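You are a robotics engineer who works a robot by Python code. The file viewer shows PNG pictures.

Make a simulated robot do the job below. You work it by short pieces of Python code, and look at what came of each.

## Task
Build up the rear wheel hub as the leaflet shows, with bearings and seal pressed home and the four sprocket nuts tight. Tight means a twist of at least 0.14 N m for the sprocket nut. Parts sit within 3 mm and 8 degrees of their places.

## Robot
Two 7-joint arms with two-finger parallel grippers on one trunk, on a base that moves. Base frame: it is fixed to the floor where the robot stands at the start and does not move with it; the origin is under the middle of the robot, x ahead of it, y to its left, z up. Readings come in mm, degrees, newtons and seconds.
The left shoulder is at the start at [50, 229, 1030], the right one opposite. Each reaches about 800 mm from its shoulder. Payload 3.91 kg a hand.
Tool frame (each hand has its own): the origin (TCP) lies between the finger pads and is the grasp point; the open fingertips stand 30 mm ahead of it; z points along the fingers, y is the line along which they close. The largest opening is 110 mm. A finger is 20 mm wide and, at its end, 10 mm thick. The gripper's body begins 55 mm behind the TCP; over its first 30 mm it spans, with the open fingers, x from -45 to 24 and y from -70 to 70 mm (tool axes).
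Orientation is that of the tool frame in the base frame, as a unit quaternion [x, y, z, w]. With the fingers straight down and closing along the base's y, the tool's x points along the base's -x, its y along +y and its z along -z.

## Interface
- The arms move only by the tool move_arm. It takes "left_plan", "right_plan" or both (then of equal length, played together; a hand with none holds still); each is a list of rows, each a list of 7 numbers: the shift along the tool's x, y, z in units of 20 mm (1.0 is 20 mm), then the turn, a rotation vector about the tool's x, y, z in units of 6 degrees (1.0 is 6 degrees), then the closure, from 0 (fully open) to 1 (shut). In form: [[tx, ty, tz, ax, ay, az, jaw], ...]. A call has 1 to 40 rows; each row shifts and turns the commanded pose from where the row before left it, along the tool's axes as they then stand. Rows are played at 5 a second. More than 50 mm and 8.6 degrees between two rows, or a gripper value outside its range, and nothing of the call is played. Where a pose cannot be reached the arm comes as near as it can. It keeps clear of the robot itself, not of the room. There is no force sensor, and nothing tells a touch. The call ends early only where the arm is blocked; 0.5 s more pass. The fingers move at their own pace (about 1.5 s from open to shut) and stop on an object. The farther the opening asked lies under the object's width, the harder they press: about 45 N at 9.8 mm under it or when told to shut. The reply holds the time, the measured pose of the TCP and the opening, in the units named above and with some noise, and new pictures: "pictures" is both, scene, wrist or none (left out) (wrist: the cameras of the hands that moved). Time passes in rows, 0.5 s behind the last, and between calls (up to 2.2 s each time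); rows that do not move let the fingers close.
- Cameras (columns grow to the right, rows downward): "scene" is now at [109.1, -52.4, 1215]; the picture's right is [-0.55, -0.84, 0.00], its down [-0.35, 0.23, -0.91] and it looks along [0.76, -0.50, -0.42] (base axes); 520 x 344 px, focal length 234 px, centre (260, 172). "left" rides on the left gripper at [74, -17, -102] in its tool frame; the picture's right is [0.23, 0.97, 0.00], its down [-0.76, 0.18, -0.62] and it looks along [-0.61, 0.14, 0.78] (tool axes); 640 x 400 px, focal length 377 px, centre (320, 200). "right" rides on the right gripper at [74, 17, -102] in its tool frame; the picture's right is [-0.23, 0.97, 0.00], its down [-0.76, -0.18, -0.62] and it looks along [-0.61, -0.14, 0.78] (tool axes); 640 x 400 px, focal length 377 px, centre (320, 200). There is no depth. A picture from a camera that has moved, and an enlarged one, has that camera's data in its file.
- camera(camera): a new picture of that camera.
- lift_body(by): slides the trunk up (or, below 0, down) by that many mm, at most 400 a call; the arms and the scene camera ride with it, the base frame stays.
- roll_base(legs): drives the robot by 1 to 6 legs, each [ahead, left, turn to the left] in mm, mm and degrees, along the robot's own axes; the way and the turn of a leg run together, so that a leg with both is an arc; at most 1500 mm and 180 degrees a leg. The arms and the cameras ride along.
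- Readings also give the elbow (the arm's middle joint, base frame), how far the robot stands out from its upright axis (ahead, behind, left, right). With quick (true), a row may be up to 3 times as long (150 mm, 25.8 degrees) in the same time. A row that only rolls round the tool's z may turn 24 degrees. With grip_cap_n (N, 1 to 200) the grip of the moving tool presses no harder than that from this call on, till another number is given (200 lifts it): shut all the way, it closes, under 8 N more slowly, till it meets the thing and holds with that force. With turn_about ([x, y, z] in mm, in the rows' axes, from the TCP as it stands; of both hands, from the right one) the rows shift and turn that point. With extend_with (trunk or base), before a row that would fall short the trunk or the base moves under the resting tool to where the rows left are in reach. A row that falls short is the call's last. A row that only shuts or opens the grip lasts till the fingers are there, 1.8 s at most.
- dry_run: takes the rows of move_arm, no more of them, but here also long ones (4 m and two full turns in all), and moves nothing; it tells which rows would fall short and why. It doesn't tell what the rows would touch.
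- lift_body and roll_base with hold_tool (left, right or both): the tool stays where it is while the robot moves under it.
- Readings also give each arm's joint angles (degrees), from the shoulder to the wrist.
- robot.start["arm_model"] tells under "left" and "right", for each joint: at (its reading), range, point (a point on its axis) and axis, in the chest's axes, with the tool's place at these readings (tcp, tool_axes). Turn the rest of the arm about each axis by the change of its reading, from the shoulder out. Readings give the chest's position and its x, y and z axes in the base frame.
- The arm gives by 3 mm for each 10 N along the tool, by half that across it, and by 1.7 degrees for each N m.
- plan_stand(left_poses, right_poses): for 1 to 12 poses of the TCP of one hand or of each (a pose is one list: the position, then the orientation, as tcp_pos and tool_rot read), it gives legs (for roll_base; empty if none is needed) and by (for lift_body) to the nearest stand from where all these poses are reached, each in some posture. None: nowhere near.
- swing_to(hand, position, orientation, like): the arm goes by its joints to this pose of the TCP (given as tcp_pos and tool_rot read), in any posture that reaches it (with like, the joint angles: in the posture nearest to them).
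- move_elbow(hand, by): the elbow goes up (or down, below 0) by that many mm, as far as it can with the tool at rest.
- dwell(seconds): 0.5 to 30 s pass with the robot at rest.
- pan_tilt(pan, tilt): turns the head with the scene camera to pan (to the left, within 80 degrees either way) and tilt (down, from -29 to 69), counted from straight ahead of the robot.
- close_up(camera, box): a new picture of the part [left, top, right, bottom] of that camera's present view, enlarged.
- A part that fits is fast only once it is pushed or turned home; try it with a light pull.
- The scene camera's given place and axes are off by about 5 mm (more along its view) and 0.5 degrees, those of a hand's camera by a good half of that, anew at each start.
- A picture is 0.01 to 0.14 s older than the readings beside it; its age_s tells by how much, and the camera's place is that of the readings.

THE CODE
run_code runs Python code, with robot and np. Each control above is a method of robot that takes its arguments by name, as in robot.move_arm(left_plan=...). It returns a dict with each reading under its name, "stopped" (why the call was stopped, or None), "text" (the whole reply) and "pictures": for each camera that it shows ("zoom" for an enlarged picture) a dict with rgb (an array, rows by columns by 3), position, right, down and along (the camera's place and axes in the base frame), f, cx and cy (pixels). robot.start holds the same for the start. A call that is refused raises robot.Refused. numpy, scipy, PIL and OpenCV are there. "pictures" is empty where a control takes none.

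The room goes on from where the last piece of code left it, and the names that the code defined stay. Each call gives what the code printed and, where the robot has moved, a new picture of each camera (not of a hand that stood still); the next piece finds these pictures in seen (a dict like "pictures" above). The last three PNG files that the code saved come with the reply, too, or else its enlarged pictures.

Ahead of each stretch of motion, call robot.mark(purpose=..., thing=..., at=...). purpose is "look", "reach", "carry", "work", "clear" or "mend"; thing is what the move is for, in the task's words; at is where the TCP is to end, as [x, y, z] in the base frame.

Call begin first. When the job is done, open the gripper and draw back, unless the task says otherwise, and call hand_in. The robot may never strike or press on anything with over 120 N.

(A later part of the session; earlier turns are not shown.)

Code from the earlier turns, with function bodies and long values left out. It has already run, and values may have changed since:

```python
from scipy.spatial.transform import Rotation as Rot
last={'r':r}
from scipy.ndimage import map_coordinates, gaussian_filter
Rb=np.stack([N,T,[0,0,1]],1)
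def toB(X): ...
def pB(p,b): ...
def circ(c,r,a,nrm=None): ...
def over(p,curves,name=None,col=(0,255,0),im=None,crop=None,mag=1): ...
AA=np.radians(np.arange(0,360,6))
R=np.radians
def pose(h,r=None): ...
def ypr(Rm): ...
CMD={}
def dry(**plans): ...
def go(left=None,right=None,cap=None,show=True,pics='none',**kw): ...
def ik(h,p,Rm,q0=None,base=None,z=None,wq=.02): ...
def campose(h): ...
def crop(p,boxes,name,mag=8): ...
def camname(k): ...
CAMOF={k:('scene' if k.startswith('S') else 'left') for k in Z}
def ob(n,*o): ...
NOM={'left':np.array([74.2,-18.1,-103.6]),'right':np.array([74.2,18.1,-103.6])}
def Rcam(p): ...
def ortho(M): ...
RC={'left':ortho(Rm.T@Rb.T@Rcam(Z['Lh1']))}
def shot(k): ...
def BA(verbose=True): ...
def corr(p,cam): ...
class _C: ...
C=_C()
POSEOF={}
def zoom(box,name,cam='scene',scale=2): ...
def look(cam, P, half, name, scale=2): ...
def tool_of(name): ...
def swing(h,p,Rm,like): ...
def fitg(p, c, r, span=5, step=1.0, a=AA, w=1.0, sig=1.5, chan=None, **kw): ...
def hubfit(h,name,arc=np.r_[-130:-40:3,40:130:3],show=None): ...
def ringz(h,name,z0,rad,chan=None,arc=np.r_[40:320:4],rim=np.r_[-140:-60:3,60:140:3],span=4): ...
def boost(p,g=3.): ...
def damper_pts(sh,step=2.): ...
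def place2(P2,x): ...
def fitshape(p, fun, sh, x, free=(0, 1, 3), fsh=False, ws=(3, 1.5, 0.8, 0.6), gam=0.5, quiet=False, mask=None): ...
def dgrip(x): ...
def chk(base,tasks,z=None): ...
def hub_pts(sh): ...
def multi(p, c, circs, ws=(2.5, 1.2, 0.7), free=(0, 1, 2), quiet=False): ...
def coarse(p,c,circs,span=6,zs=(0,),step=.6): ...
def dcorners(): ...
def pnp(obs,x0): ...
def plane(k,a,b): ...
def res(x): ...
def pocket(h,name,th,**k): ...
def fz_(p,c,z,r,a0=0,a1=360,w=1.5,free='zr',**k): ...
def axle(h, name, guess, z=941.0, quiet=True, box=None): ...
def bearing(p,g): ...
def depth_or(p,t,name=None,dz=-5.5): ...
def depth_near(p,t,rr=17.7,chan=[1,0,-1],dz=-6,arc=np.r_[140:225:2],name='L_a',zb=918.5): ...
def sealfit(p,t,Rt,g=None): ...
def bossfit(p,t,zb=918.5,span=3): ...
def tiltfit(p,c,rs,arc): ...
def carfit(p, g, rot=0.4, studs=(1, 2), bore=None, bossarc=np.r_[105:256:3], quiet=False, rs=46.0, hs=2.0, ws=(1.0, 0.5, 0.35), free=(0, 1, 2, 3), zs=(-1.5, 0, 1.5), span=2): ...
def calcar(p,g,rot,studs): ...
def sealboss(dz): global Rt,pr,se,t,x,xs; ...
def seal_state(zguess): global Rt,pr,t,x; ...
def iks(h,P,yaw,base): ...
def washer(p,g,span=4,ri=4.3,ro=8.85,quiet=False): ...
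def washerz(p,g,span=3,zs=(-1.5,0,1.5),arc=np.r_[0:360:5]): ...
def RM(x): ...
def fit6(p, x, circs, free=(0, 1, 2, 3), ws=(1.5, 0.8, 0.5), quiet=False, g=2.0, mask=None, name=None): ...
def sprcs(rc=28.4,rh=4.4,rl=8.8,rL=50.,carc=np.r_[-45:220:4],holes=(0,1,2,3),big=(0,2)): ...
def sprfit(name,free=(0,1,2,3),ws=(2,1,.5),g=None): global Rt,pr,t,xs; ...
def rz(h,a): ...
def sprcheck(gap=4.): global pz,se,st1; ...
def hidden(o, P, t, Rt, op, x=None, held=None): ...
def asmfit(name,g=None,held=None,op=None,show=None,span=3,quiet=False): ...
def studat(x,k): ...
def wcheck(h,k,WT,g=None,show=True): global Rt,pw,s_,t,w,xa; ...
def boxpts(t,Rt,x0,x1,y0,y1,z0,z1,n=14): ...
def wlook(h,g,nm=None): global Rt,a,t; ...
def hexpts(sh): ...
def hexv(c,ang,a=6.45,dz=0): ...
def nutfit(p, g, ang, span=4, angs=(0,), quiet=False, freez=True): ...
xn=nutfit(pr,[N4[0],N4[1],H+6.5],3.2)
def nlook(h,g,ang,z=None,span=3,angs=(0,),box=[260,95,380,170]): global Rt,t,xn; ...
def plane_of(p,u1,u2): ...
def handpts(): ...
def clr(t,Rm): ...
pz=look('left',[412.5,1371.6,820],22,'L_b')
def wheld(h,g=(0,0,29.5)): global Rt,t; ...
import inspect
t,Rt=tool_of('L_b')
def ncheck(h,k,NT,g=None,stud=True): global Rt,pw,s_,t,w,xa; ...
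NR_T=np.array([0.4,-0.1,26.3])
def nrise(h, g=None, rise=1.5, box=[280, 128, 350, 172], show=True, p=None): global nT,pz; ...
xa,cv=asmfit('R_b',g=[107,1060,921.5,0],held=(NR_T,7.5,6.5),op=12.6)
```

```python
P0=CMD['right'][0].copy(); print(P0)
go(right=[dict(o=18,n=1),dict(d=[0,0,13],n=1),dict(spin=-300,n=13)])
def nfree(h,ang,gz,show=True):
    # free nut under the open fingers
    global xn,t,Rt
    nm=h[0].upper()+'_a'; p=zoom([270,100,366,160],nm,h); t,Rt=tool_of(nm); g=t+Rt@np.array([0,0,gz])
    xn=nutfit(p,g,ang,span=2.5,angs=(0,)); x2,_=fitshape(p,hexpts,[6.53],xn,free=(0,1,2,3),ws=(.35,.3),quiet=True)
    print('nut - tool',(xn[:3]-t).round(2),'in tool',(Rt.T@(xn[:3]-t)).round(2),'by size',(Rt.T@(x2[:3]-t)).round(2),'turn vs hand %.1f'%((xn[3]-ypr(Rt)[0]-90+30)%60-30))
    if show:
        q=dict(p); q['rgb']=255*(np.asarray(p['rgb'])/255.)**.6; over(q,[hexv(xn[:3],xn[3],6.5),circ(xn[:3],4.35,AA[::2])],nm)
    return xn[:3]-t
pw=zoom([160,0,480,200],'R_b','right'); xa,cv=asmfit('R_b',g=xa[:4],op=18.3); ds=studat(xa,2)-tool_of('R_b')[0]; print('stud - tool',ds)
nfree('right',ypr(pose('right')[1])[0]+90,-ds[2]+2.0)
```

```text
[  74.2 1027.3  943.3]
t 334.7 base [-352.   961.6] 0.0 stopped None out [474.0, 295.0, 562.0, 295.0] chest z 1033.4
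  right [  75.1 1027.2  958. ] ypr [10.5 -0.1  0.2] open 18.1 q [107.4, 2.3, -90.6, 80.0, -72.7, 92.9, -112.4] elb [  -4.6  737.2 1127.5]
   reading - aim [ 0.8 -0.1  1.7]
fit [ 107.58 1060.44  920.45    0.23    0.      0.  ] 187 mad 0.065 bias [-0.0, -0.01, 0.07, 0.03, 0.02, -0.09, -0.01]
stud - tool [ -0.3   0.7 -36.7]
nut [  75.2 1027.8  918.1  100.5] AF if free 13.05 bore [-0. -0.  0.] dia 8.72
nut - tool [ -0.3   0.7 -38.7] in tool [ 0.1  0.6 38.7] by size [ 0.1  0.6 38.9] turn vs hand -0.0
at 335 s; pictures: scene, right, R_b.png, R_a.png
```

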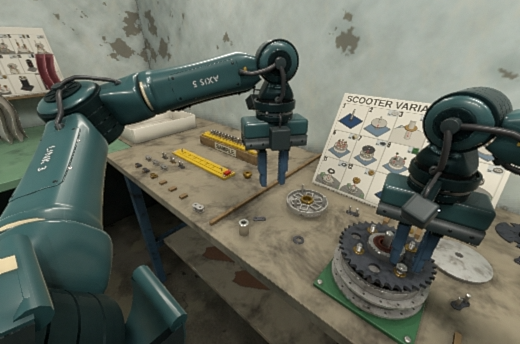

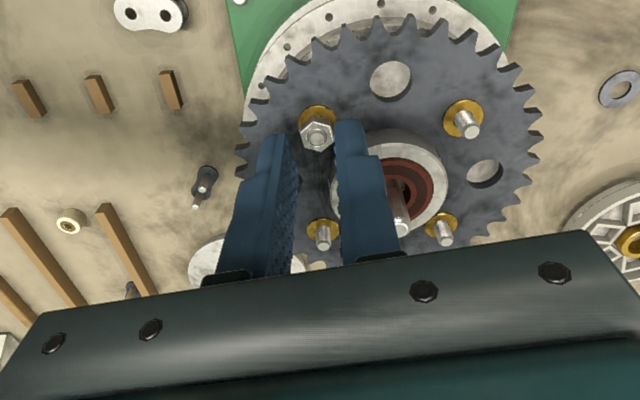

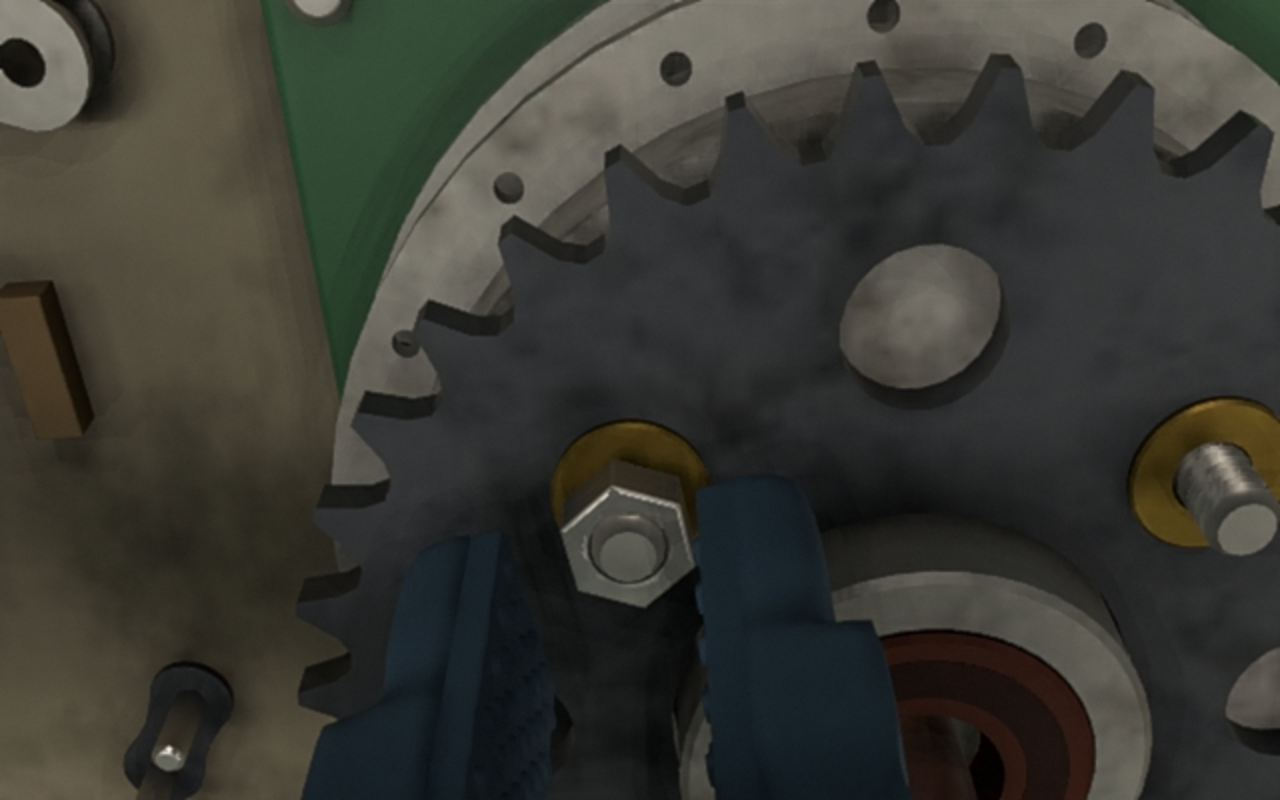

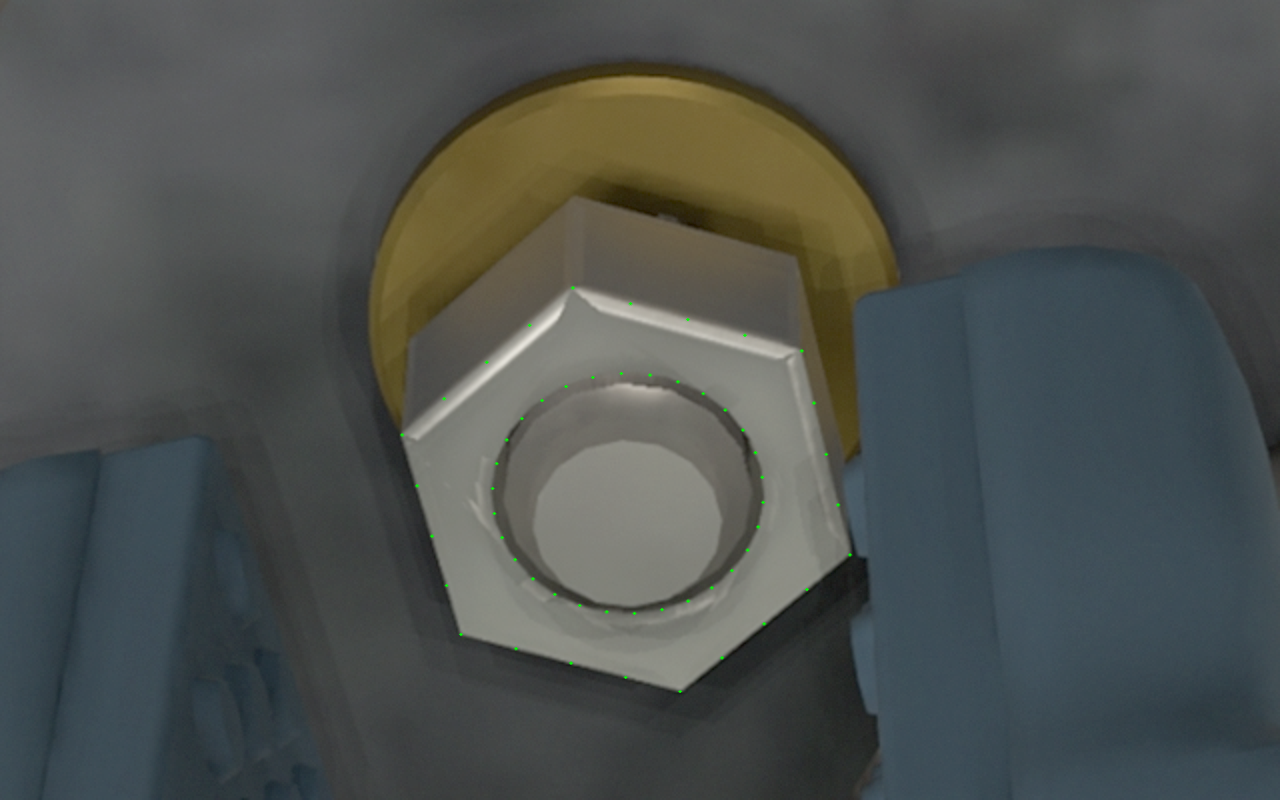

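```python
go(right=[dict(d=[-.5,.4,-12.3],n=2),dict(o=0,n=1)])
nrise('right',g=[0,0,26.3],rise=2,show=False)
go(right=[dict(d=[0,0,-1.1],spin=8,n=1),dict(spin=292,n=13)])
nrise('right',g=[0,0,26.3],rise=3)
```

```text
t 336.0 base [-352.   961.6] 0.0 stopped None out [473.0, 295.0, 562.0, 295.0] chest z 1033.4
  right [  73.1 1027.7  946.1] ypr [10.1  0.1  0.1] open 12.1 q [106.3, 2.5, -91.4, 81.2, -73.7, 91.5, -111.4] elb [  -6.   738.1 1121.6]
   reading - aim [-0.6 -0.   2.1]
rise 2.01 (grid 1.8) side 0.03 nut in tool [-1.4 -0.2 26.3] yaw 10.2
t 339.5 base [-352.   961.6] 0.0 stopped None out [487.0, 295.0, 562.0, 295.0] chest z 1033.5
  right [  75.2 1028.4  944.4] ypr [69.6  0.4 -0.2] open 12.1 q [137.1, -9.8, -131.2, 81.4, -28.5, 64.2, 167.5] elb [ -87.4  801.6 1247.1]
   reading - aim [1.5 0.7 1.5]
rise 3.12 (grid 3.0) side 0.00 nut in tool [ 0.1 -0.2 26.3] yaw 69.7
at 339 s; pictures: scene, right, R_a.png
```

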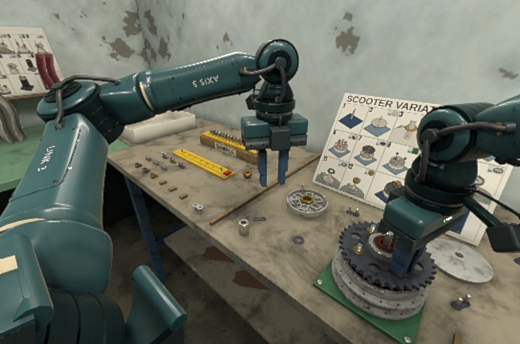

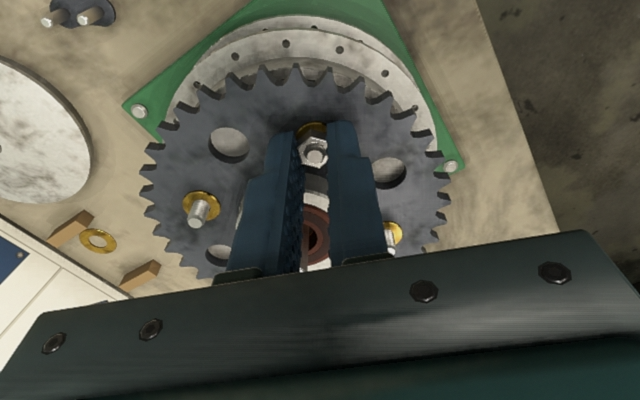

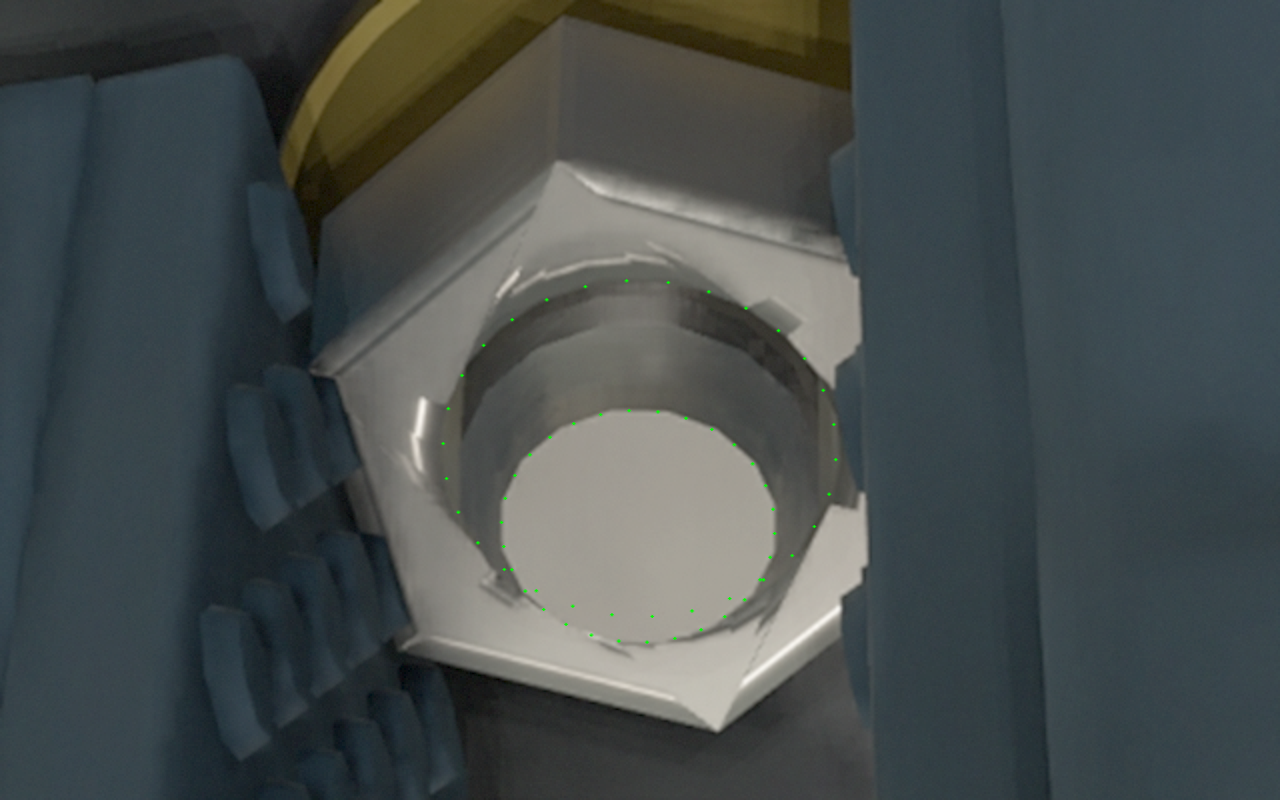

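```python
def windback(h,k,back,rise,o=18,lift=13,show=False):
    global xa,dn
    go(**{h:[dict(o=o,n=1),dict(d=[0,0,lift],n=1),dict(spin=-back,n=int(np.ceil(back/23.5)))]})
    nm=h[0].upper()+'_b'; pw=zoom([160,0,480,200],nm,h); xa,cv=asmfit(nm,g=xa[:4],op=o+.3); ds=studat(xa,k)-tool_of(nm)[0]; print('stud - tool',ds)
    dn=nfree(h,ypr(pose(h)[1])[0]+90,-ds[2]+rise,show=show)
    import os
    try: os.remove(nm+'.png')
    except Exception: pass
    return dn
def stroke(h,fwd,rise,gain=.6,show=True):
    assert np.linalg.norm(dn[:2])<3.5
    go(**{h:[dict(d=[gain*dn[0],gain*dn[1],dn[2]+26.3],n=2),dict(o=0,n=1),dict(d=[0,0,-1.25*fwd/360],spin=8,n=1),dict(spin=fwd-8,n=int(np.ceil((fwd-8)/23.5)))]})
    return nrise(h,g=[0,0,26.3],rise=rise+1.3*fwd/360,show=show)
windback('right',2,300,3.1)
rs=stroke('right',300,3.1)
```

```text
t 343.2 base [-352.   961.6] 0.0 stopped None out [473.0, 295.0, 562.0, 295.0] chest z 1033.1
  right [  74.2 1027.3  957.2] ypr [10.3 -0.1  0.2] open 18.1 q [106.9, 2.3, -90.0, 80.2, -73.3, 93.3, -111.9] elb [  -4.9  739.7 1121.6]
   reading - aim [ 0.4 -0.4  1.3]
fit [ 107.82 1060.94  921.36   -0.14    0.      0.  ] 184 mad 0.053 bias [0.01, -0.03, 0.05, 0.05, 0.01, -0.12, -0.12]
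stud - tool [ -0.    0.3 -36.1]
nut [  75.3 1028.5  918.    99.6] AF if free 13.08 bore [-0. -0.  0.] dia 8.77
nut - tool [  0.1   0.3 -39.2] in tool [-0.1  0.2 39.2] by size [ 0.1  0.2 39. ] turn vs hand -0.7
t 347.5 base [-352.   961.6] 0.0 stopped None out [487.0, 295.0, 562.0, 295.0] chest z 1033.3
  right [  74.1 1028.5  943.1] ypr [70.   0.4  0.1] open 12.0 q [135.4, -8.9, -129.2, 80.8, -31.2, 65.5, 168.7] elb [ -78.9  795.8 1239. ]
   reading - aim [0.3 0.6 1.2]
rise 2.53 (grid 2.5) side -0.06 nut in tool [-0.3 -0.3 26.3] yaw 70.0
at 348 s; pictures: scene, R_a.png
```

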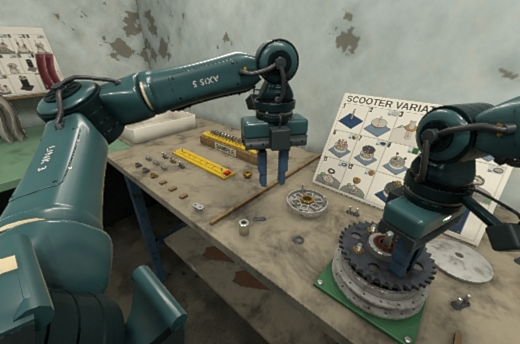

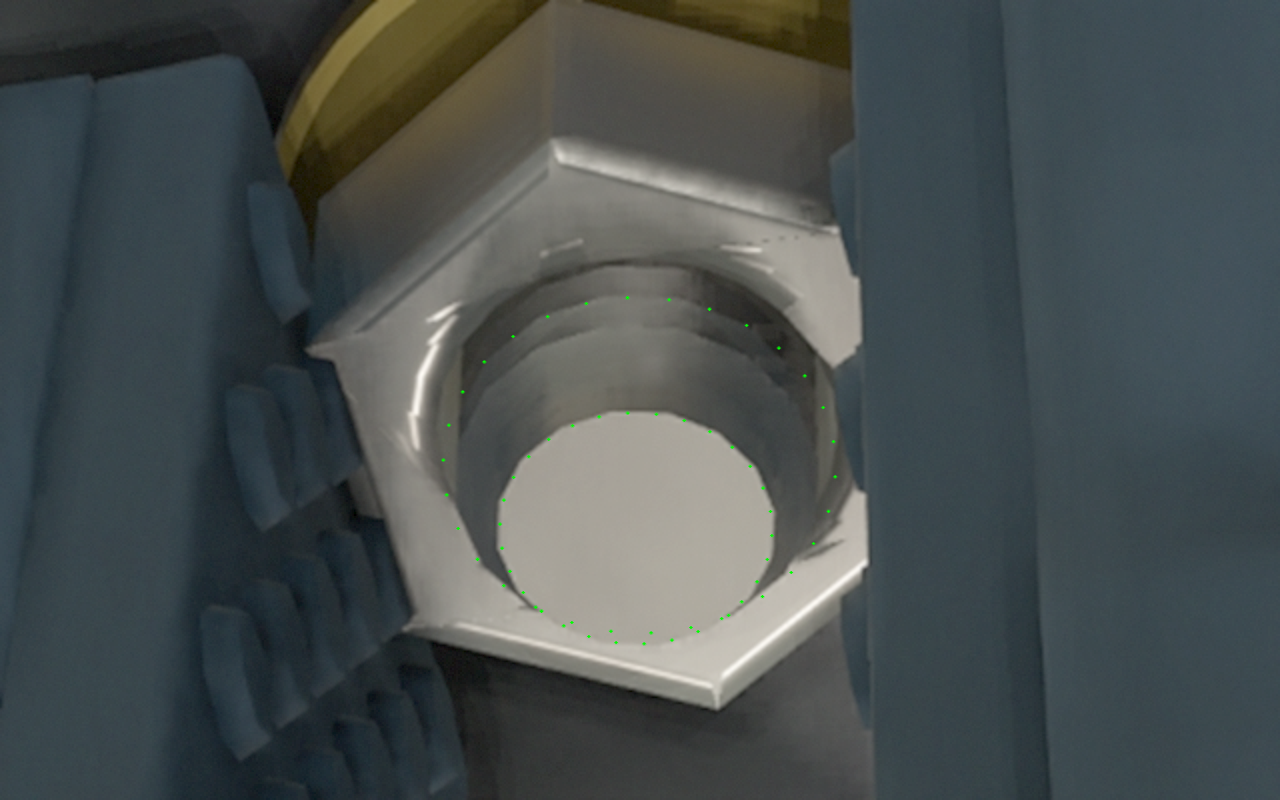

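```python
from scipy.optimize import minimize
def nrise(h,g=(0,0,26.3),rise=3,box=[280,122,350,166],show=True,a0=0,aspan=3):
    # outline of the nut (far top edges, near bottom edges) and the stud's top, in the tool frame
    global pz,nT,nA
    nm=h[0].upper()+'_a'; pz=zoom(box,nm,h); t2,R2=tool_of(nm); g=np.array(g,float)
    img=255*(np.asarray(pz['rgb'])/255.)**.6; q=dict(pz); q['rgb']=img; sm=[gaussian_filter(img[...,i],2.) for i in range(3)]
    def diff(P1,P2):
        u1=pB(pz,P1);u2=pB(pz,P2)
        return np.sqrt(np.sqrt(sum((map_coordinates(c,[u1[...,1],u1[...,0]],order=1,mode='nearest')-map_coordinates(c,[u2[...,1],u2[...,0]],order=1,mode='nearest'))**2 for c in sm)))
    def pts(a):
        P=[];N=[]
        for na,dz in ((30,6.5),(-30,6.5),(150,0),(-150,0)):
            n=np.array([np.cos(R(na+a)),np.sin(R(na+a)),0]); tt=np.array([-n[1],n[0],0])
            for u in np.linspace(-3.2,3.2,17): P.append(6.5*n+u*tt+[0,0,dz]); N.append(n)
        return np.array(P),np.array(N)
    def score(D,a,w=.13):
        P,N=pts(a); Q=(g+D)[:,None]+P
        return diff(t2+(Q-w*N)@R2.T,t2+(Q+w*N)@R2.T).mean(1)
    D=np.array([[a,b,0] for a in np.arange(-2.5,2.51,.12) for b in np.arange(-.7,.71,.12)]); best=(-1,)
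    for a in np.arange(a0-aspan,a0+aspan+.1,1.5):
        s=score(D,a,.18)
        if s.max()>best[0]: best=(s.max(),D[s.argmax()],a)
    r=minimize(lambda x:-score(np.array([[x[0],x[1],0]]),x[2]*10,.08)[0],[*best[1][:2],best[2]/10],method='Nelder-Mead',options=dict(initial_simplex=np.array([*best[1][:2],best[2]/10])+np.r_[np.zeros((1,3)),np.eye(3)*.06],xatol=.003))
    nT=g+[r.x[0],r.x[1],0]; nA=r.x[2]*10; cn=t2+R2@nT; A=R(np.r_[0:360:5])
    rs=np.arange(rise-2,rise+2.01,.04); c=cn+np.c_[0*rs,0*rs,rs]
    s=diff(c[:,None]+circ(np.zeros(3),2.86,A),c[:,None]+circ(np.zeros(3),3.1,A)).mean(1); rr=rs[s.argmax()]
    print('rise %.2f nut in tool'%rr,nT.round(2),'nut turned in fingers %.1f (clockwise +)'%nA,'yaw %.1f'%ypr(R2)[0])
    if show: over(q,[t2+(nT+pts(nA)[0][::2])@R2.T,circ(cn+[0,0,rr],2.98,AA[::2]),circ(cn,4.35,AA[::4])],nm)
    return rr
rs=nrise('right',rise=4)
```

```text
rise 3.96 nut in tool [ 0.7 -0.2 26.3] nut turned in fingers -1.0 (clockwise +) yaw 70.0
at 348 s; pictures: R_a.png
```

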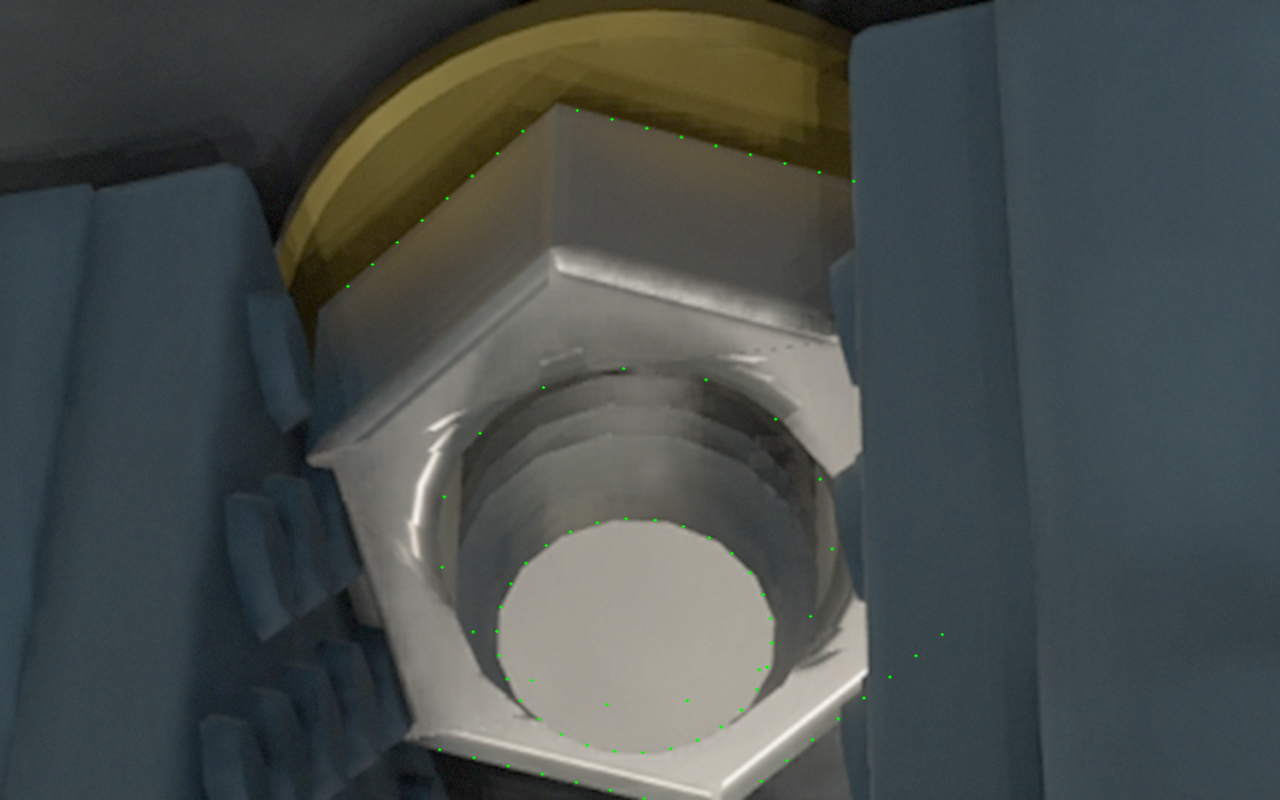

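```python
nrise.__defaults__=((0,0,26.3),3,[275,124,350,171],True,0,3)
windback('right',2,300,4.05)
rs=stroke('right',300,4.05)
```

```text
t 351.4 base [-352.   961.6] 0.0 stopped None out [473.0, 295.0, 562.0, 295.0] chest z 1032.5
  right [  73.1 1026.1  957.8] ypr [10.2 -0.1  0.2] open 18.1 q [106.5, 2.4, -89.5, 80.3, -73.8, 93.7, -111.6] elb [  -4.9  736.5 1123.7]
   reading - aim [-0.7 -1.8  2.9]
fit [ 107.96 1061.6   921.67   -0.67    0.      0.  ] 179 mad 0.060 bias [-0.01, -0.03, 0.08, 0.05, 0.02, -0.16, -0.08]
stud - tool [  0.7   1.4 -35.8]
nut [  75.1 1029.4  917.3  100.2] AF if free 13.09 bore [0.3 0.  0. ] dia 8.96
nut - tool [  0.8   1.4 -39.9] in tool [-1.   1.2 39.9] by size [-0.8  1.3 39.5] turn vs hand -0.0
t 355.8 base [-352.   961.6] 0.0 stopped None out [487.0, 295.0, 562.0, 295.0] chest z 1033.6
  right [  74.5 1029.7  941.6] ypr [70.2  0.2 -0.1] open 12.2 q [133.3, -7.6, -126.7, 80.9, -35.1, 66.7, 170.9] elb [ -69.1  789.2 1236.4]
   reading - aim [0.2 0.9 1.3]
rise 5.61 nut in tool [ 0.6 -0.6 26.3] nut turned in fingers -0.5 (clockwise +) yaw 70.4
at 356 s; pictures: scene, R_a.png
```

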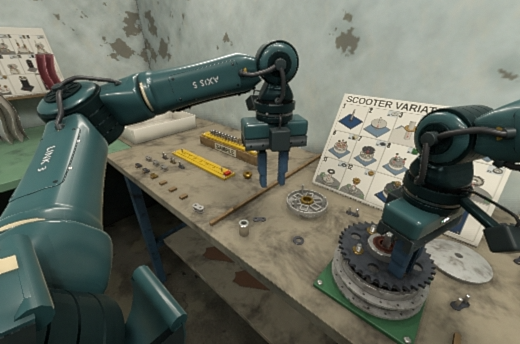

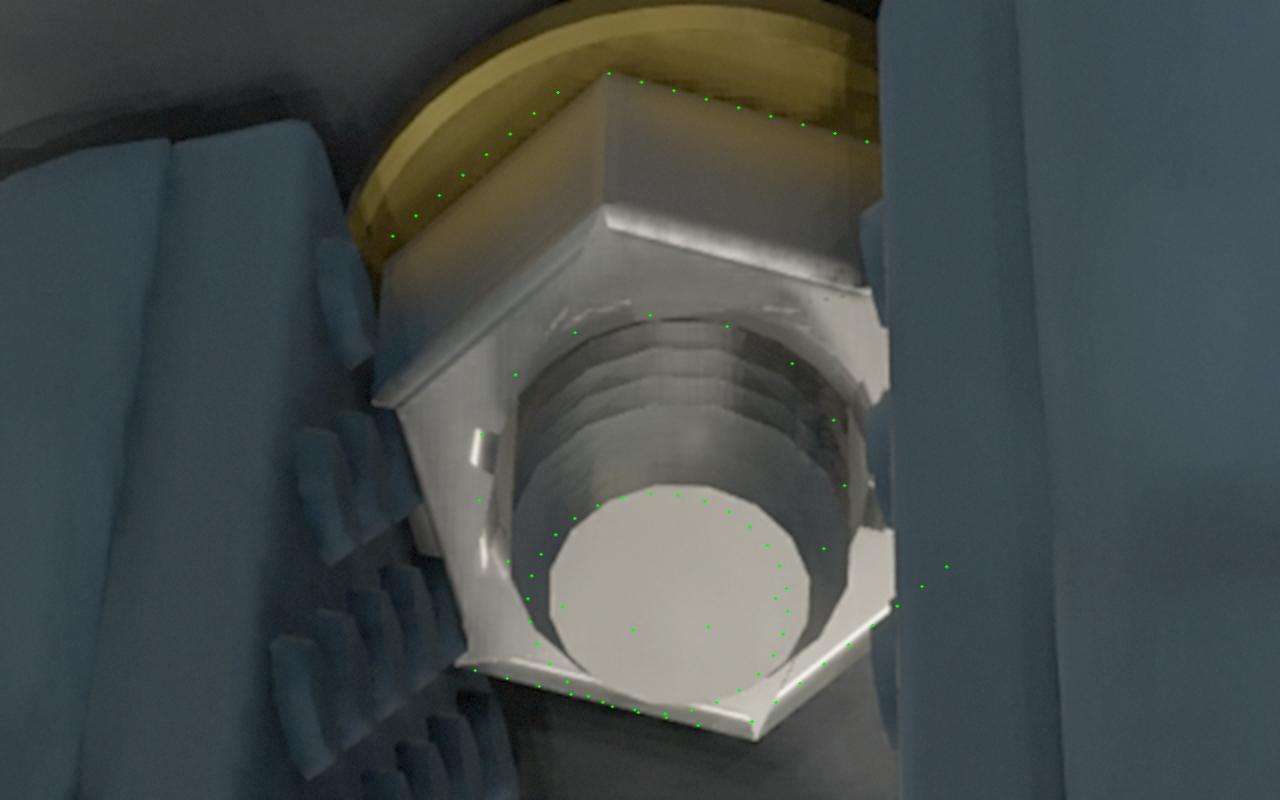

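```python
src=inspect.getsource(nrise).replace("np.arange(-.7,.71,.12)","np.arange(-.28,.05,.08)"); exec(src); nrise.__defaults__=((0,0,26.3),3,[275,124,350,171],True,0,3)
nrise('right',rise=5,show=False)
dry(right=[dict(o=18,n=1),dict(d=[0,0,13],n=1),dict(spin=-360,n=16)])
windback('right',2,360,5.05,show=True)
look('scene',[76,1028,912],16,'S_a')
```

```text
rise 4.96 nut in tool [ 0.4 -0.2 26.3] nut turned in fingers -0.4 (clockwise +) yaw 70.4
18 rows: every row is in reach
t 360.1 base [-352.   961.6] 0.0 stopped None out [487.0, 295.0, 562.0, 295.0] chest z 1034.3
  right [  75.3 1029.7  955.7] ypr [70.4  0.1  0.2] open 18.3 q [102.4, 1.7, -84.8, 79.7, -78.4, 97.5, -170.9] elb [   1.4  740.  1102.5]
   reading - aim [1.  1.  2.4]
fit [ 106.69 1062.49  921.32   -0.27    0.      0.  ] 101 mad 0.084 bias [0.13, -0.01, 0.05]
stud - tool [  0.3  -0.6 -33.6]
nut [  73.7 1029.8  916.   161.3] AF if free 13.02 bore [0.  0.2 0. ] dia 8.85
nut - tool [ -0.   -0.9 -38.6] in tool [ 0.8 -0.4 38.6] by size [ 0.6 -0.4 39. ] turn vs hand 1.0
at 360 s; pictures: scene, right, R_a.png, S_a.png
```

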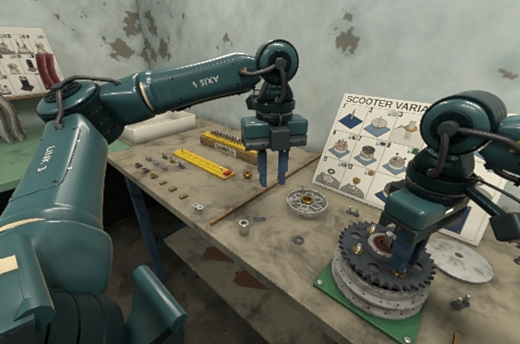

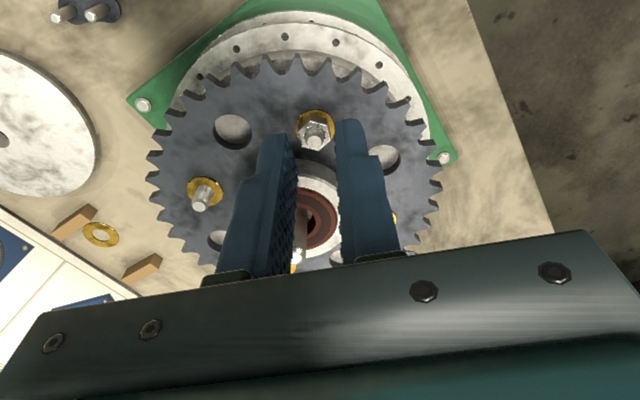

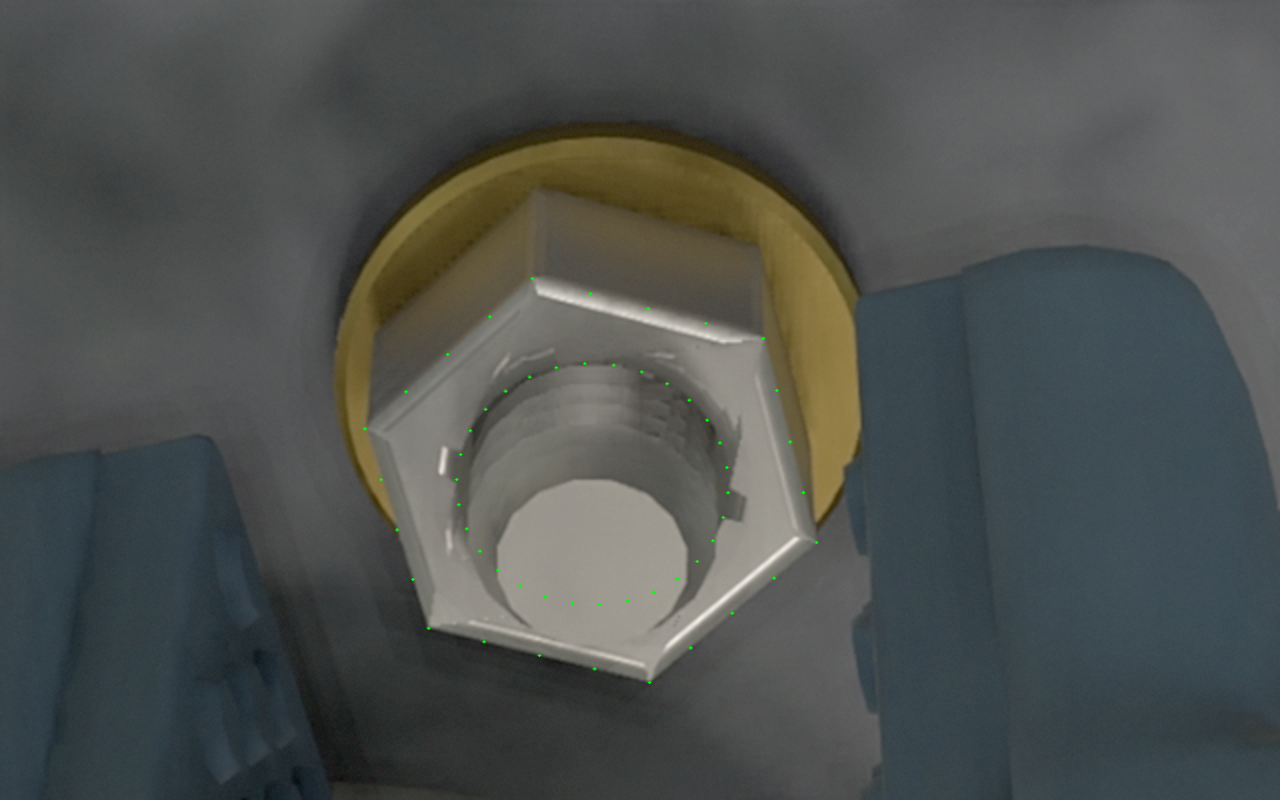

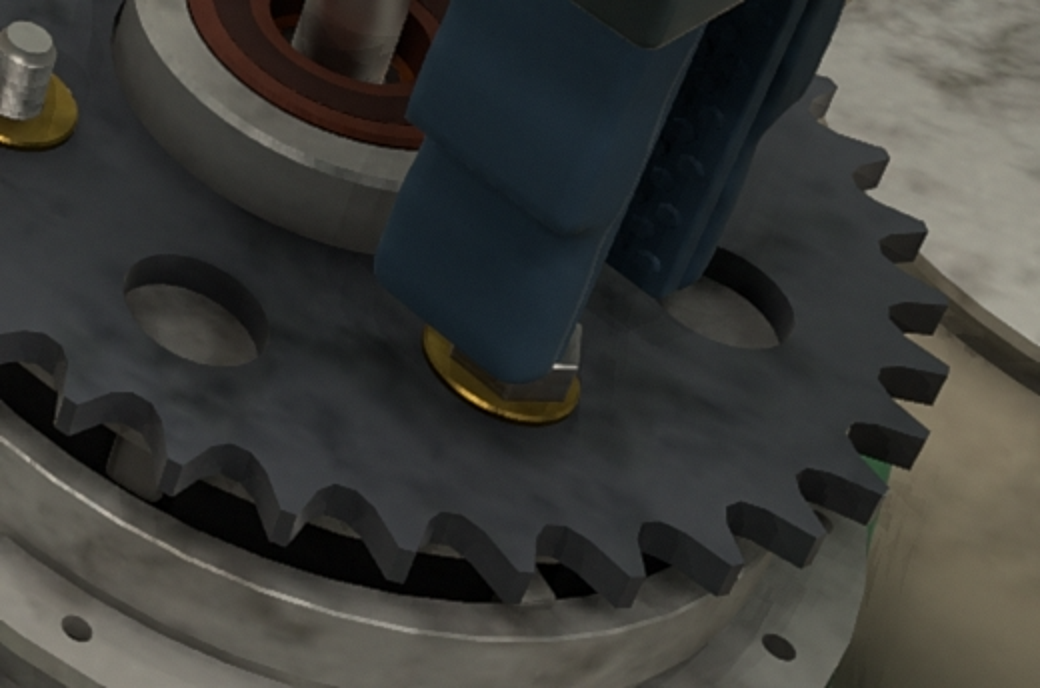

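```python
rs=stroke('right',190,5.0)
```

```text
t 363.5 base [-351.9  961.7] 0.0 stopped None out [503.0, 295.0, 562.0, 295.0] chest z 1034.6
  right [  76.2 1029.3  941.7] ypr [-119.7   -0.3   -0.3] open 11.8 q [113.0, 1.5, -100.5, 80.9, -65.5, 84.3, 15.7] elb [ -13.   740.  1152.4]
   reading - aim [1.9 1.1 1.4]
rise 5.61 nut in tool [-0.9 -0.  26.3] nut turned in fingers 0.0 (clockwise +) yaw -119.7
at 363 s; pictures: scene, right, R_a.png
```

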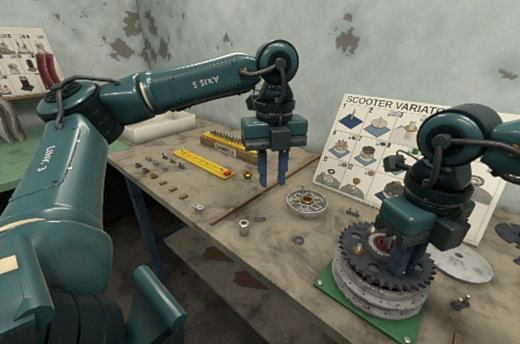

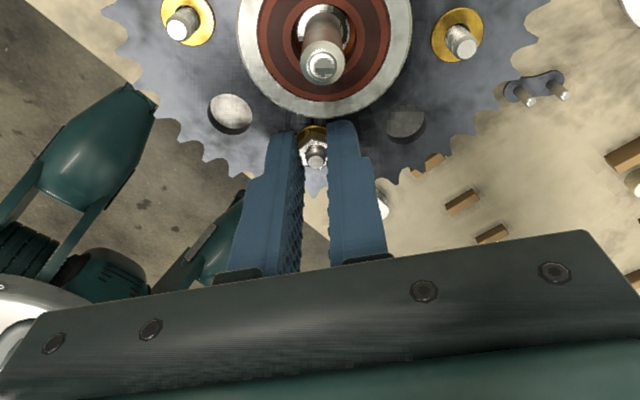

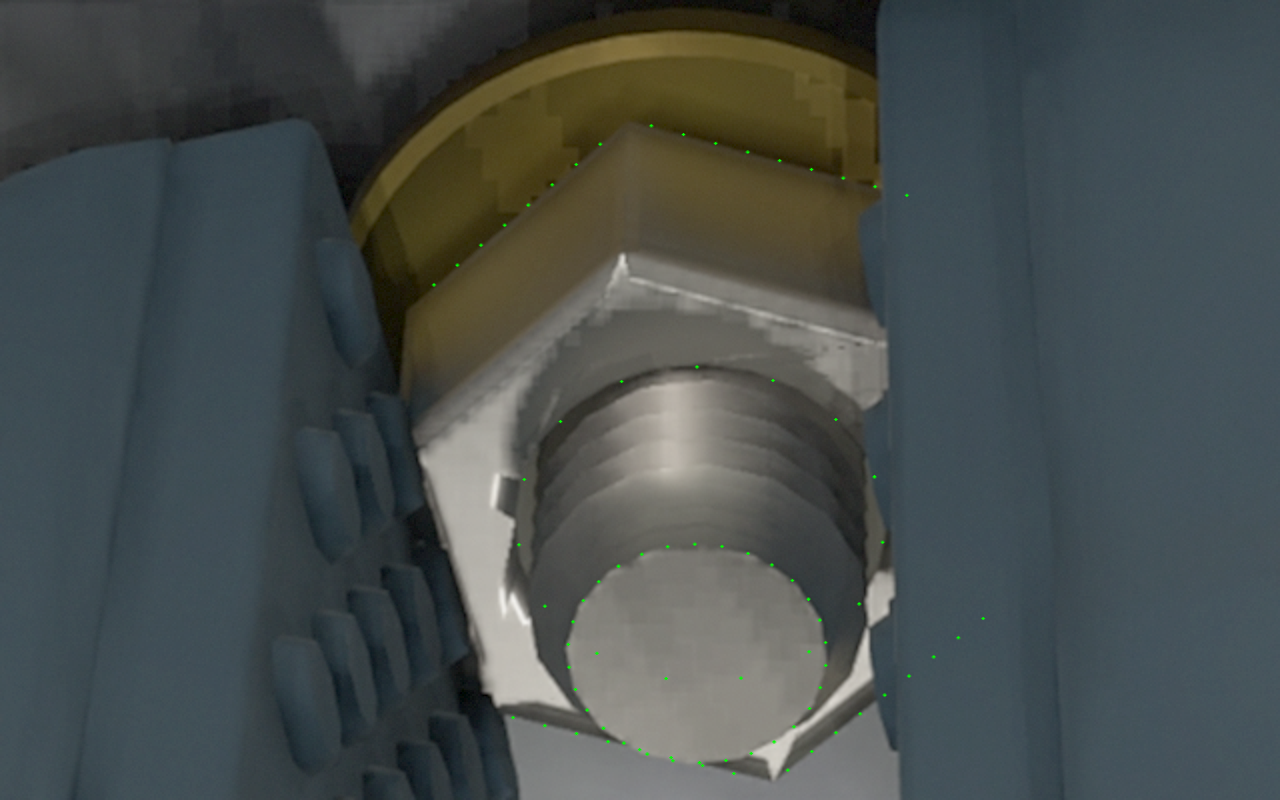

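```python
go(right=[dict(spin=70,n=3)])
rs=nrise('right',rise=5.8,a0=-4,aspan=7.5)
```

```text
t 364.5 base [-352.1  961.7] 0.0 stopped None out [523.0, 295.0, 562.0, 295.0] chest z 1034.6
  right [  74.1 1029.6  941.7] ypr [170.1   0.3  -0.1] open 13.1 q [118.8, 0.1, -107.7, 81.0, -57.9, 79.1, 83.1] elb [ -26.4  751.3 1180.6]
   reading - aim [-0.1  1.4  1.4]
rise 5.56 nut in tool [ 1.2 -0.3 26.3] nut turned in fingers 15.3 (clockwise +) yaw 170.2
at 364 s; pictures: scene, right, R_a.png
```

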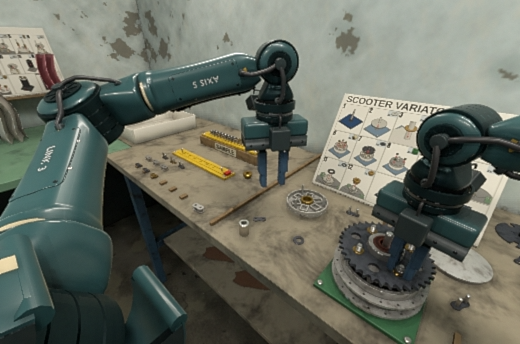

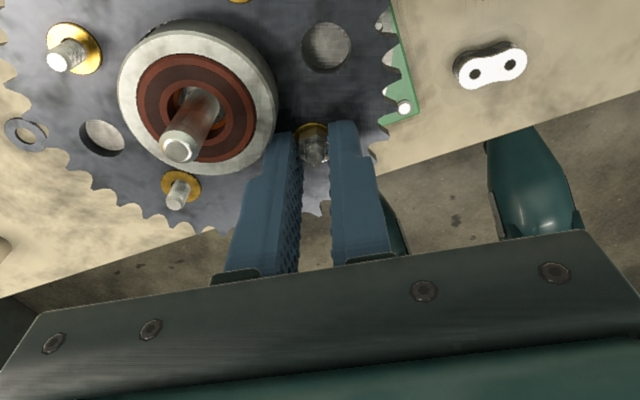

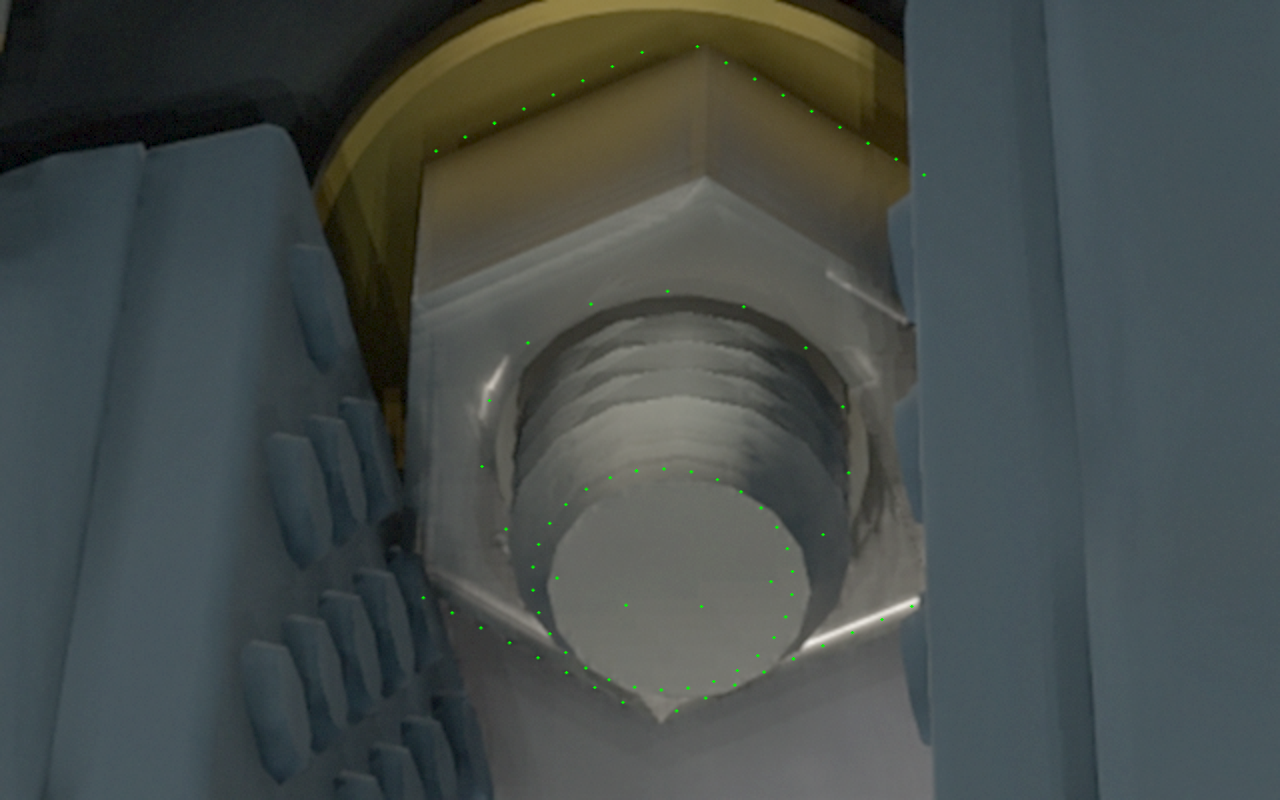

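```python
def yawavg(h,n=12):
    ys=[];ps=[]
    for i in range(n):
        r=robot.camera(camera='scene'); last['r']=r; p,Rm=pose(h); ys.append(Rot.from_matrix(Rm@CMD[h][1].T).as_rotvec()[2]); ps.append(p-CMD[h][0])
    ys=np.degrees(ys); print('yaw - aim %.2f +- %.2f'%(ys.mean(),ys.std()/np.sqrt(n)),'pos - aim',np.mean(ps,0).round(2),'open',r[h+'_opening'],'t',r['t']); return ys.mean()
r=robot.camera(camera='scene'); print(r.keys())
pw=zoom([160,0,480,200],'R_b','right'); xa,cv=asmfit('R_b',g=xa[:4],held=(NR_T,7.5,6.5),op=13.3)
yawavg('right')
```

```text
dict_keys(['stopped', 'text', 'taken', 'pictures'])
fit [ 107.83 1058.22  921.26   -1.59    0.      0.  ] 234 mad 0.060 bias [-0.02, -0.02, 0.07, 0.05, -0.09]
Traceback (most recent call last):
  File "code237", line 8, in <module>
    yawavg('right')
    ~~~~~~^^^^^^^^^
  File "code237", line 4, in yawavg
    r=robot.camera(camera='scene'); last['r']=r; p,Rm=pose(h); ys.append(Rot.from_matrix(Rm@CMD[h][1].T).as_rotvec()[2]); ps.append(p-CMD[h][0])
                                                      ~~~~^^^
  File "code18", line 8, in pose
    r=r or last['r']; return toB(r[h+'_tcp_pos']),Rb.T@Rot.from_quat(r[h+'_tool_rot']).as_matrix()
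                                 ~^^^^^^^^^^^^^^
KeyError: 'right_tcp_pos'
at 364 s; pictures: R_b.png
```

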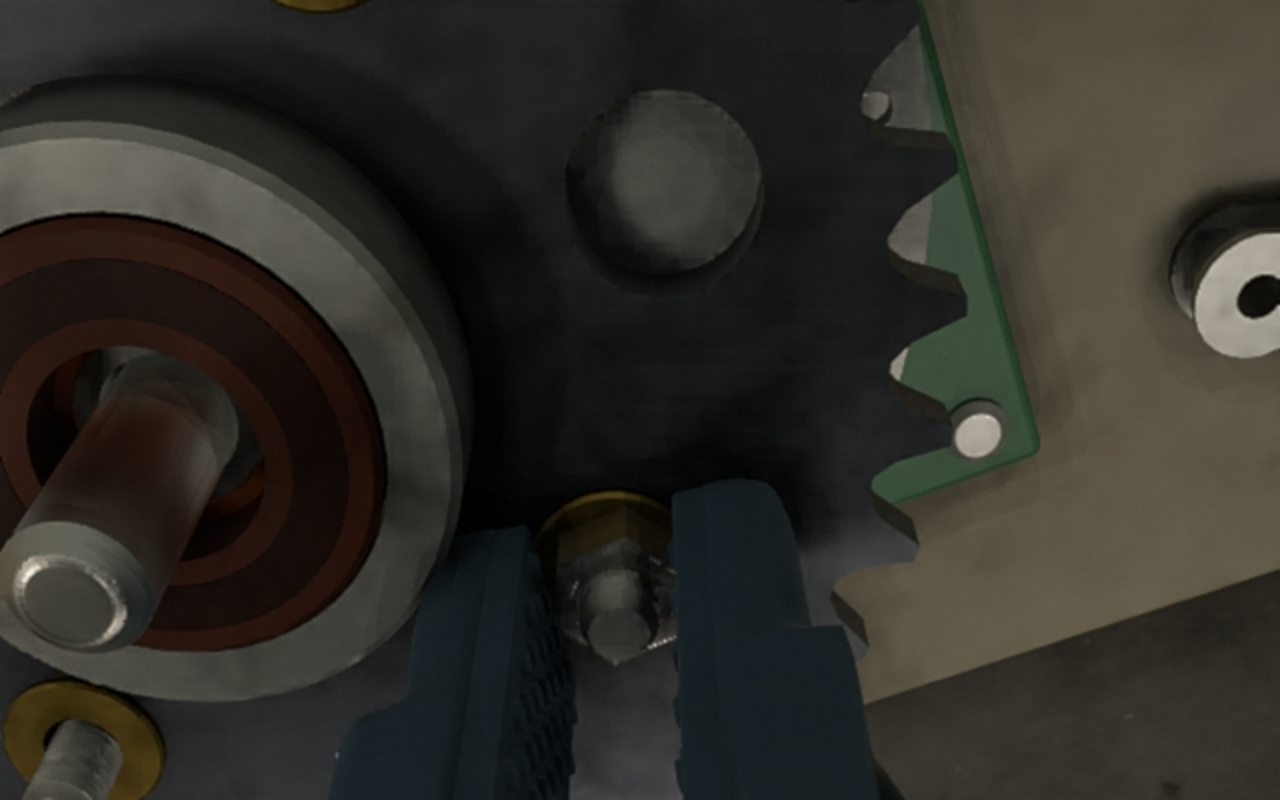

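```python
last['r']=robot.dwell(seconds=.5)
def yawavg(h,n=10):
    ys=[];ps=[]
    for i in range(n):
        p=robot.camera(camera=h)['pictures'][h]; C['tmp']=p; CAMOF['tmp']=h; POSEOF['tmp']={k:pose(k) for k in ('left','right')}
        t_,Rm=tool_of('tmp'); ys.append(Rot.from_matrix(Rm@CMD[h][1].T).as_rotvec()[2]); ps.append(t_-CMD[h][0])
    ys=np.degrees(ys); print('yaw - aim %.2f +- %.2f'%(ys.mean(),ys.std()/np.sqrt(n)),'pos - aim',np.mean(ps,0).round(2)); return ys.mean()
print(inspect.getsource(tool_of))
yawavg('right')
go(right=[dict(spin=27,n=2)])
yawavg('right')
rs=nrise('right',rise=5.7,a0=-12,aspan=6)
```

```text
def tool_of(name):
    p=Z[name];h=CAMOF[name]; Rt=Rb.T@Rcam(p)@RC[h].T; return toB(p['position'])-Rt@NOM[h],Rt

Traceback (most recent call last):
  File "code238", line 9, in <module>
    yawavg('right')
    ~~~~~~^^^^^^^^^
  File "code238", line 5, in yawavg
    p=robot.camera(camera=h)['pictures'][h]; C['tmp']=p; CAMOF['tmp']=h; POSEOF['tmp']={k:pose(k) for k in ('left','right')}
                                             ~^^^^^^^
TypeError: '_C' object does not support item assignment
at 365 s; pictures: scene
```

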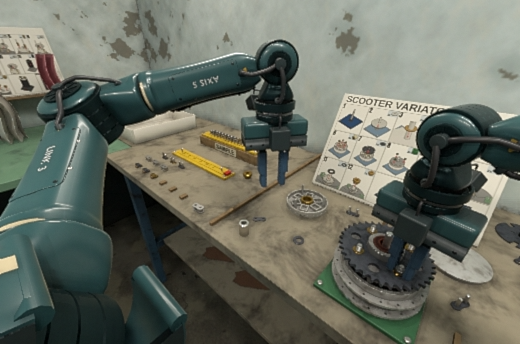

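```python
def yawavg(h,n=10):
    ys=[];ps=[]
    for i in range(n):
        p=robot.camera(camera=h)['pictures'][h]; Rm=Rb.T@Rcam(p)@RC[h].T; t_=toB(p['position'])-Rm@NOM[h]
        ys.append(Rot.from_matrix(Rm@CMD[h][1].T).as_rotvec()[2]); ps.append(t_-CMD[h][0])
    ys=np.degrees(ys); print('yaw - aim %.2f +- %.2f'%(ys.mean(),ys.std()/np.sqrt(n)),'pos - aim',np.mean(ps,0).round(2)); return ys.mean()
yawavg('right')
go(right=[dict(spin=27,n=2)])
yawavg('right')
rs=nrise('right',rise=5.7,a0=-12,aspan=6)
```

```text
yaw - aim -0.06 +- 0.00 pos - aim [-0.9 -1.3  2.1]
t 365.7 base [-351.9  961.7] 0.0 stopped None out [499.0, 295.0, 562.0, 295.0] chest z 1034.4
  right [  74.5 1029.8  941.7] ypr [144.1   0.2   0.1] open 12.5 q [122.3, -1.2, -112.2, 81.0, -53.1, 75.9, 106.9] elb [ -34.2  752.4 1193.6]
   reading - aim [0.2 1.6 1.4]
yaw - aim 1.12 +- 0.00 pos - aim [-0.7 -0.2  1.3]
rise 5.54 nut in tool [ 0.7 -0.  26.3] nut turned in fingers -7.7 (clockwise +) yaw 144.1
at 366 s; pictures: scene, right, R_a.png
```

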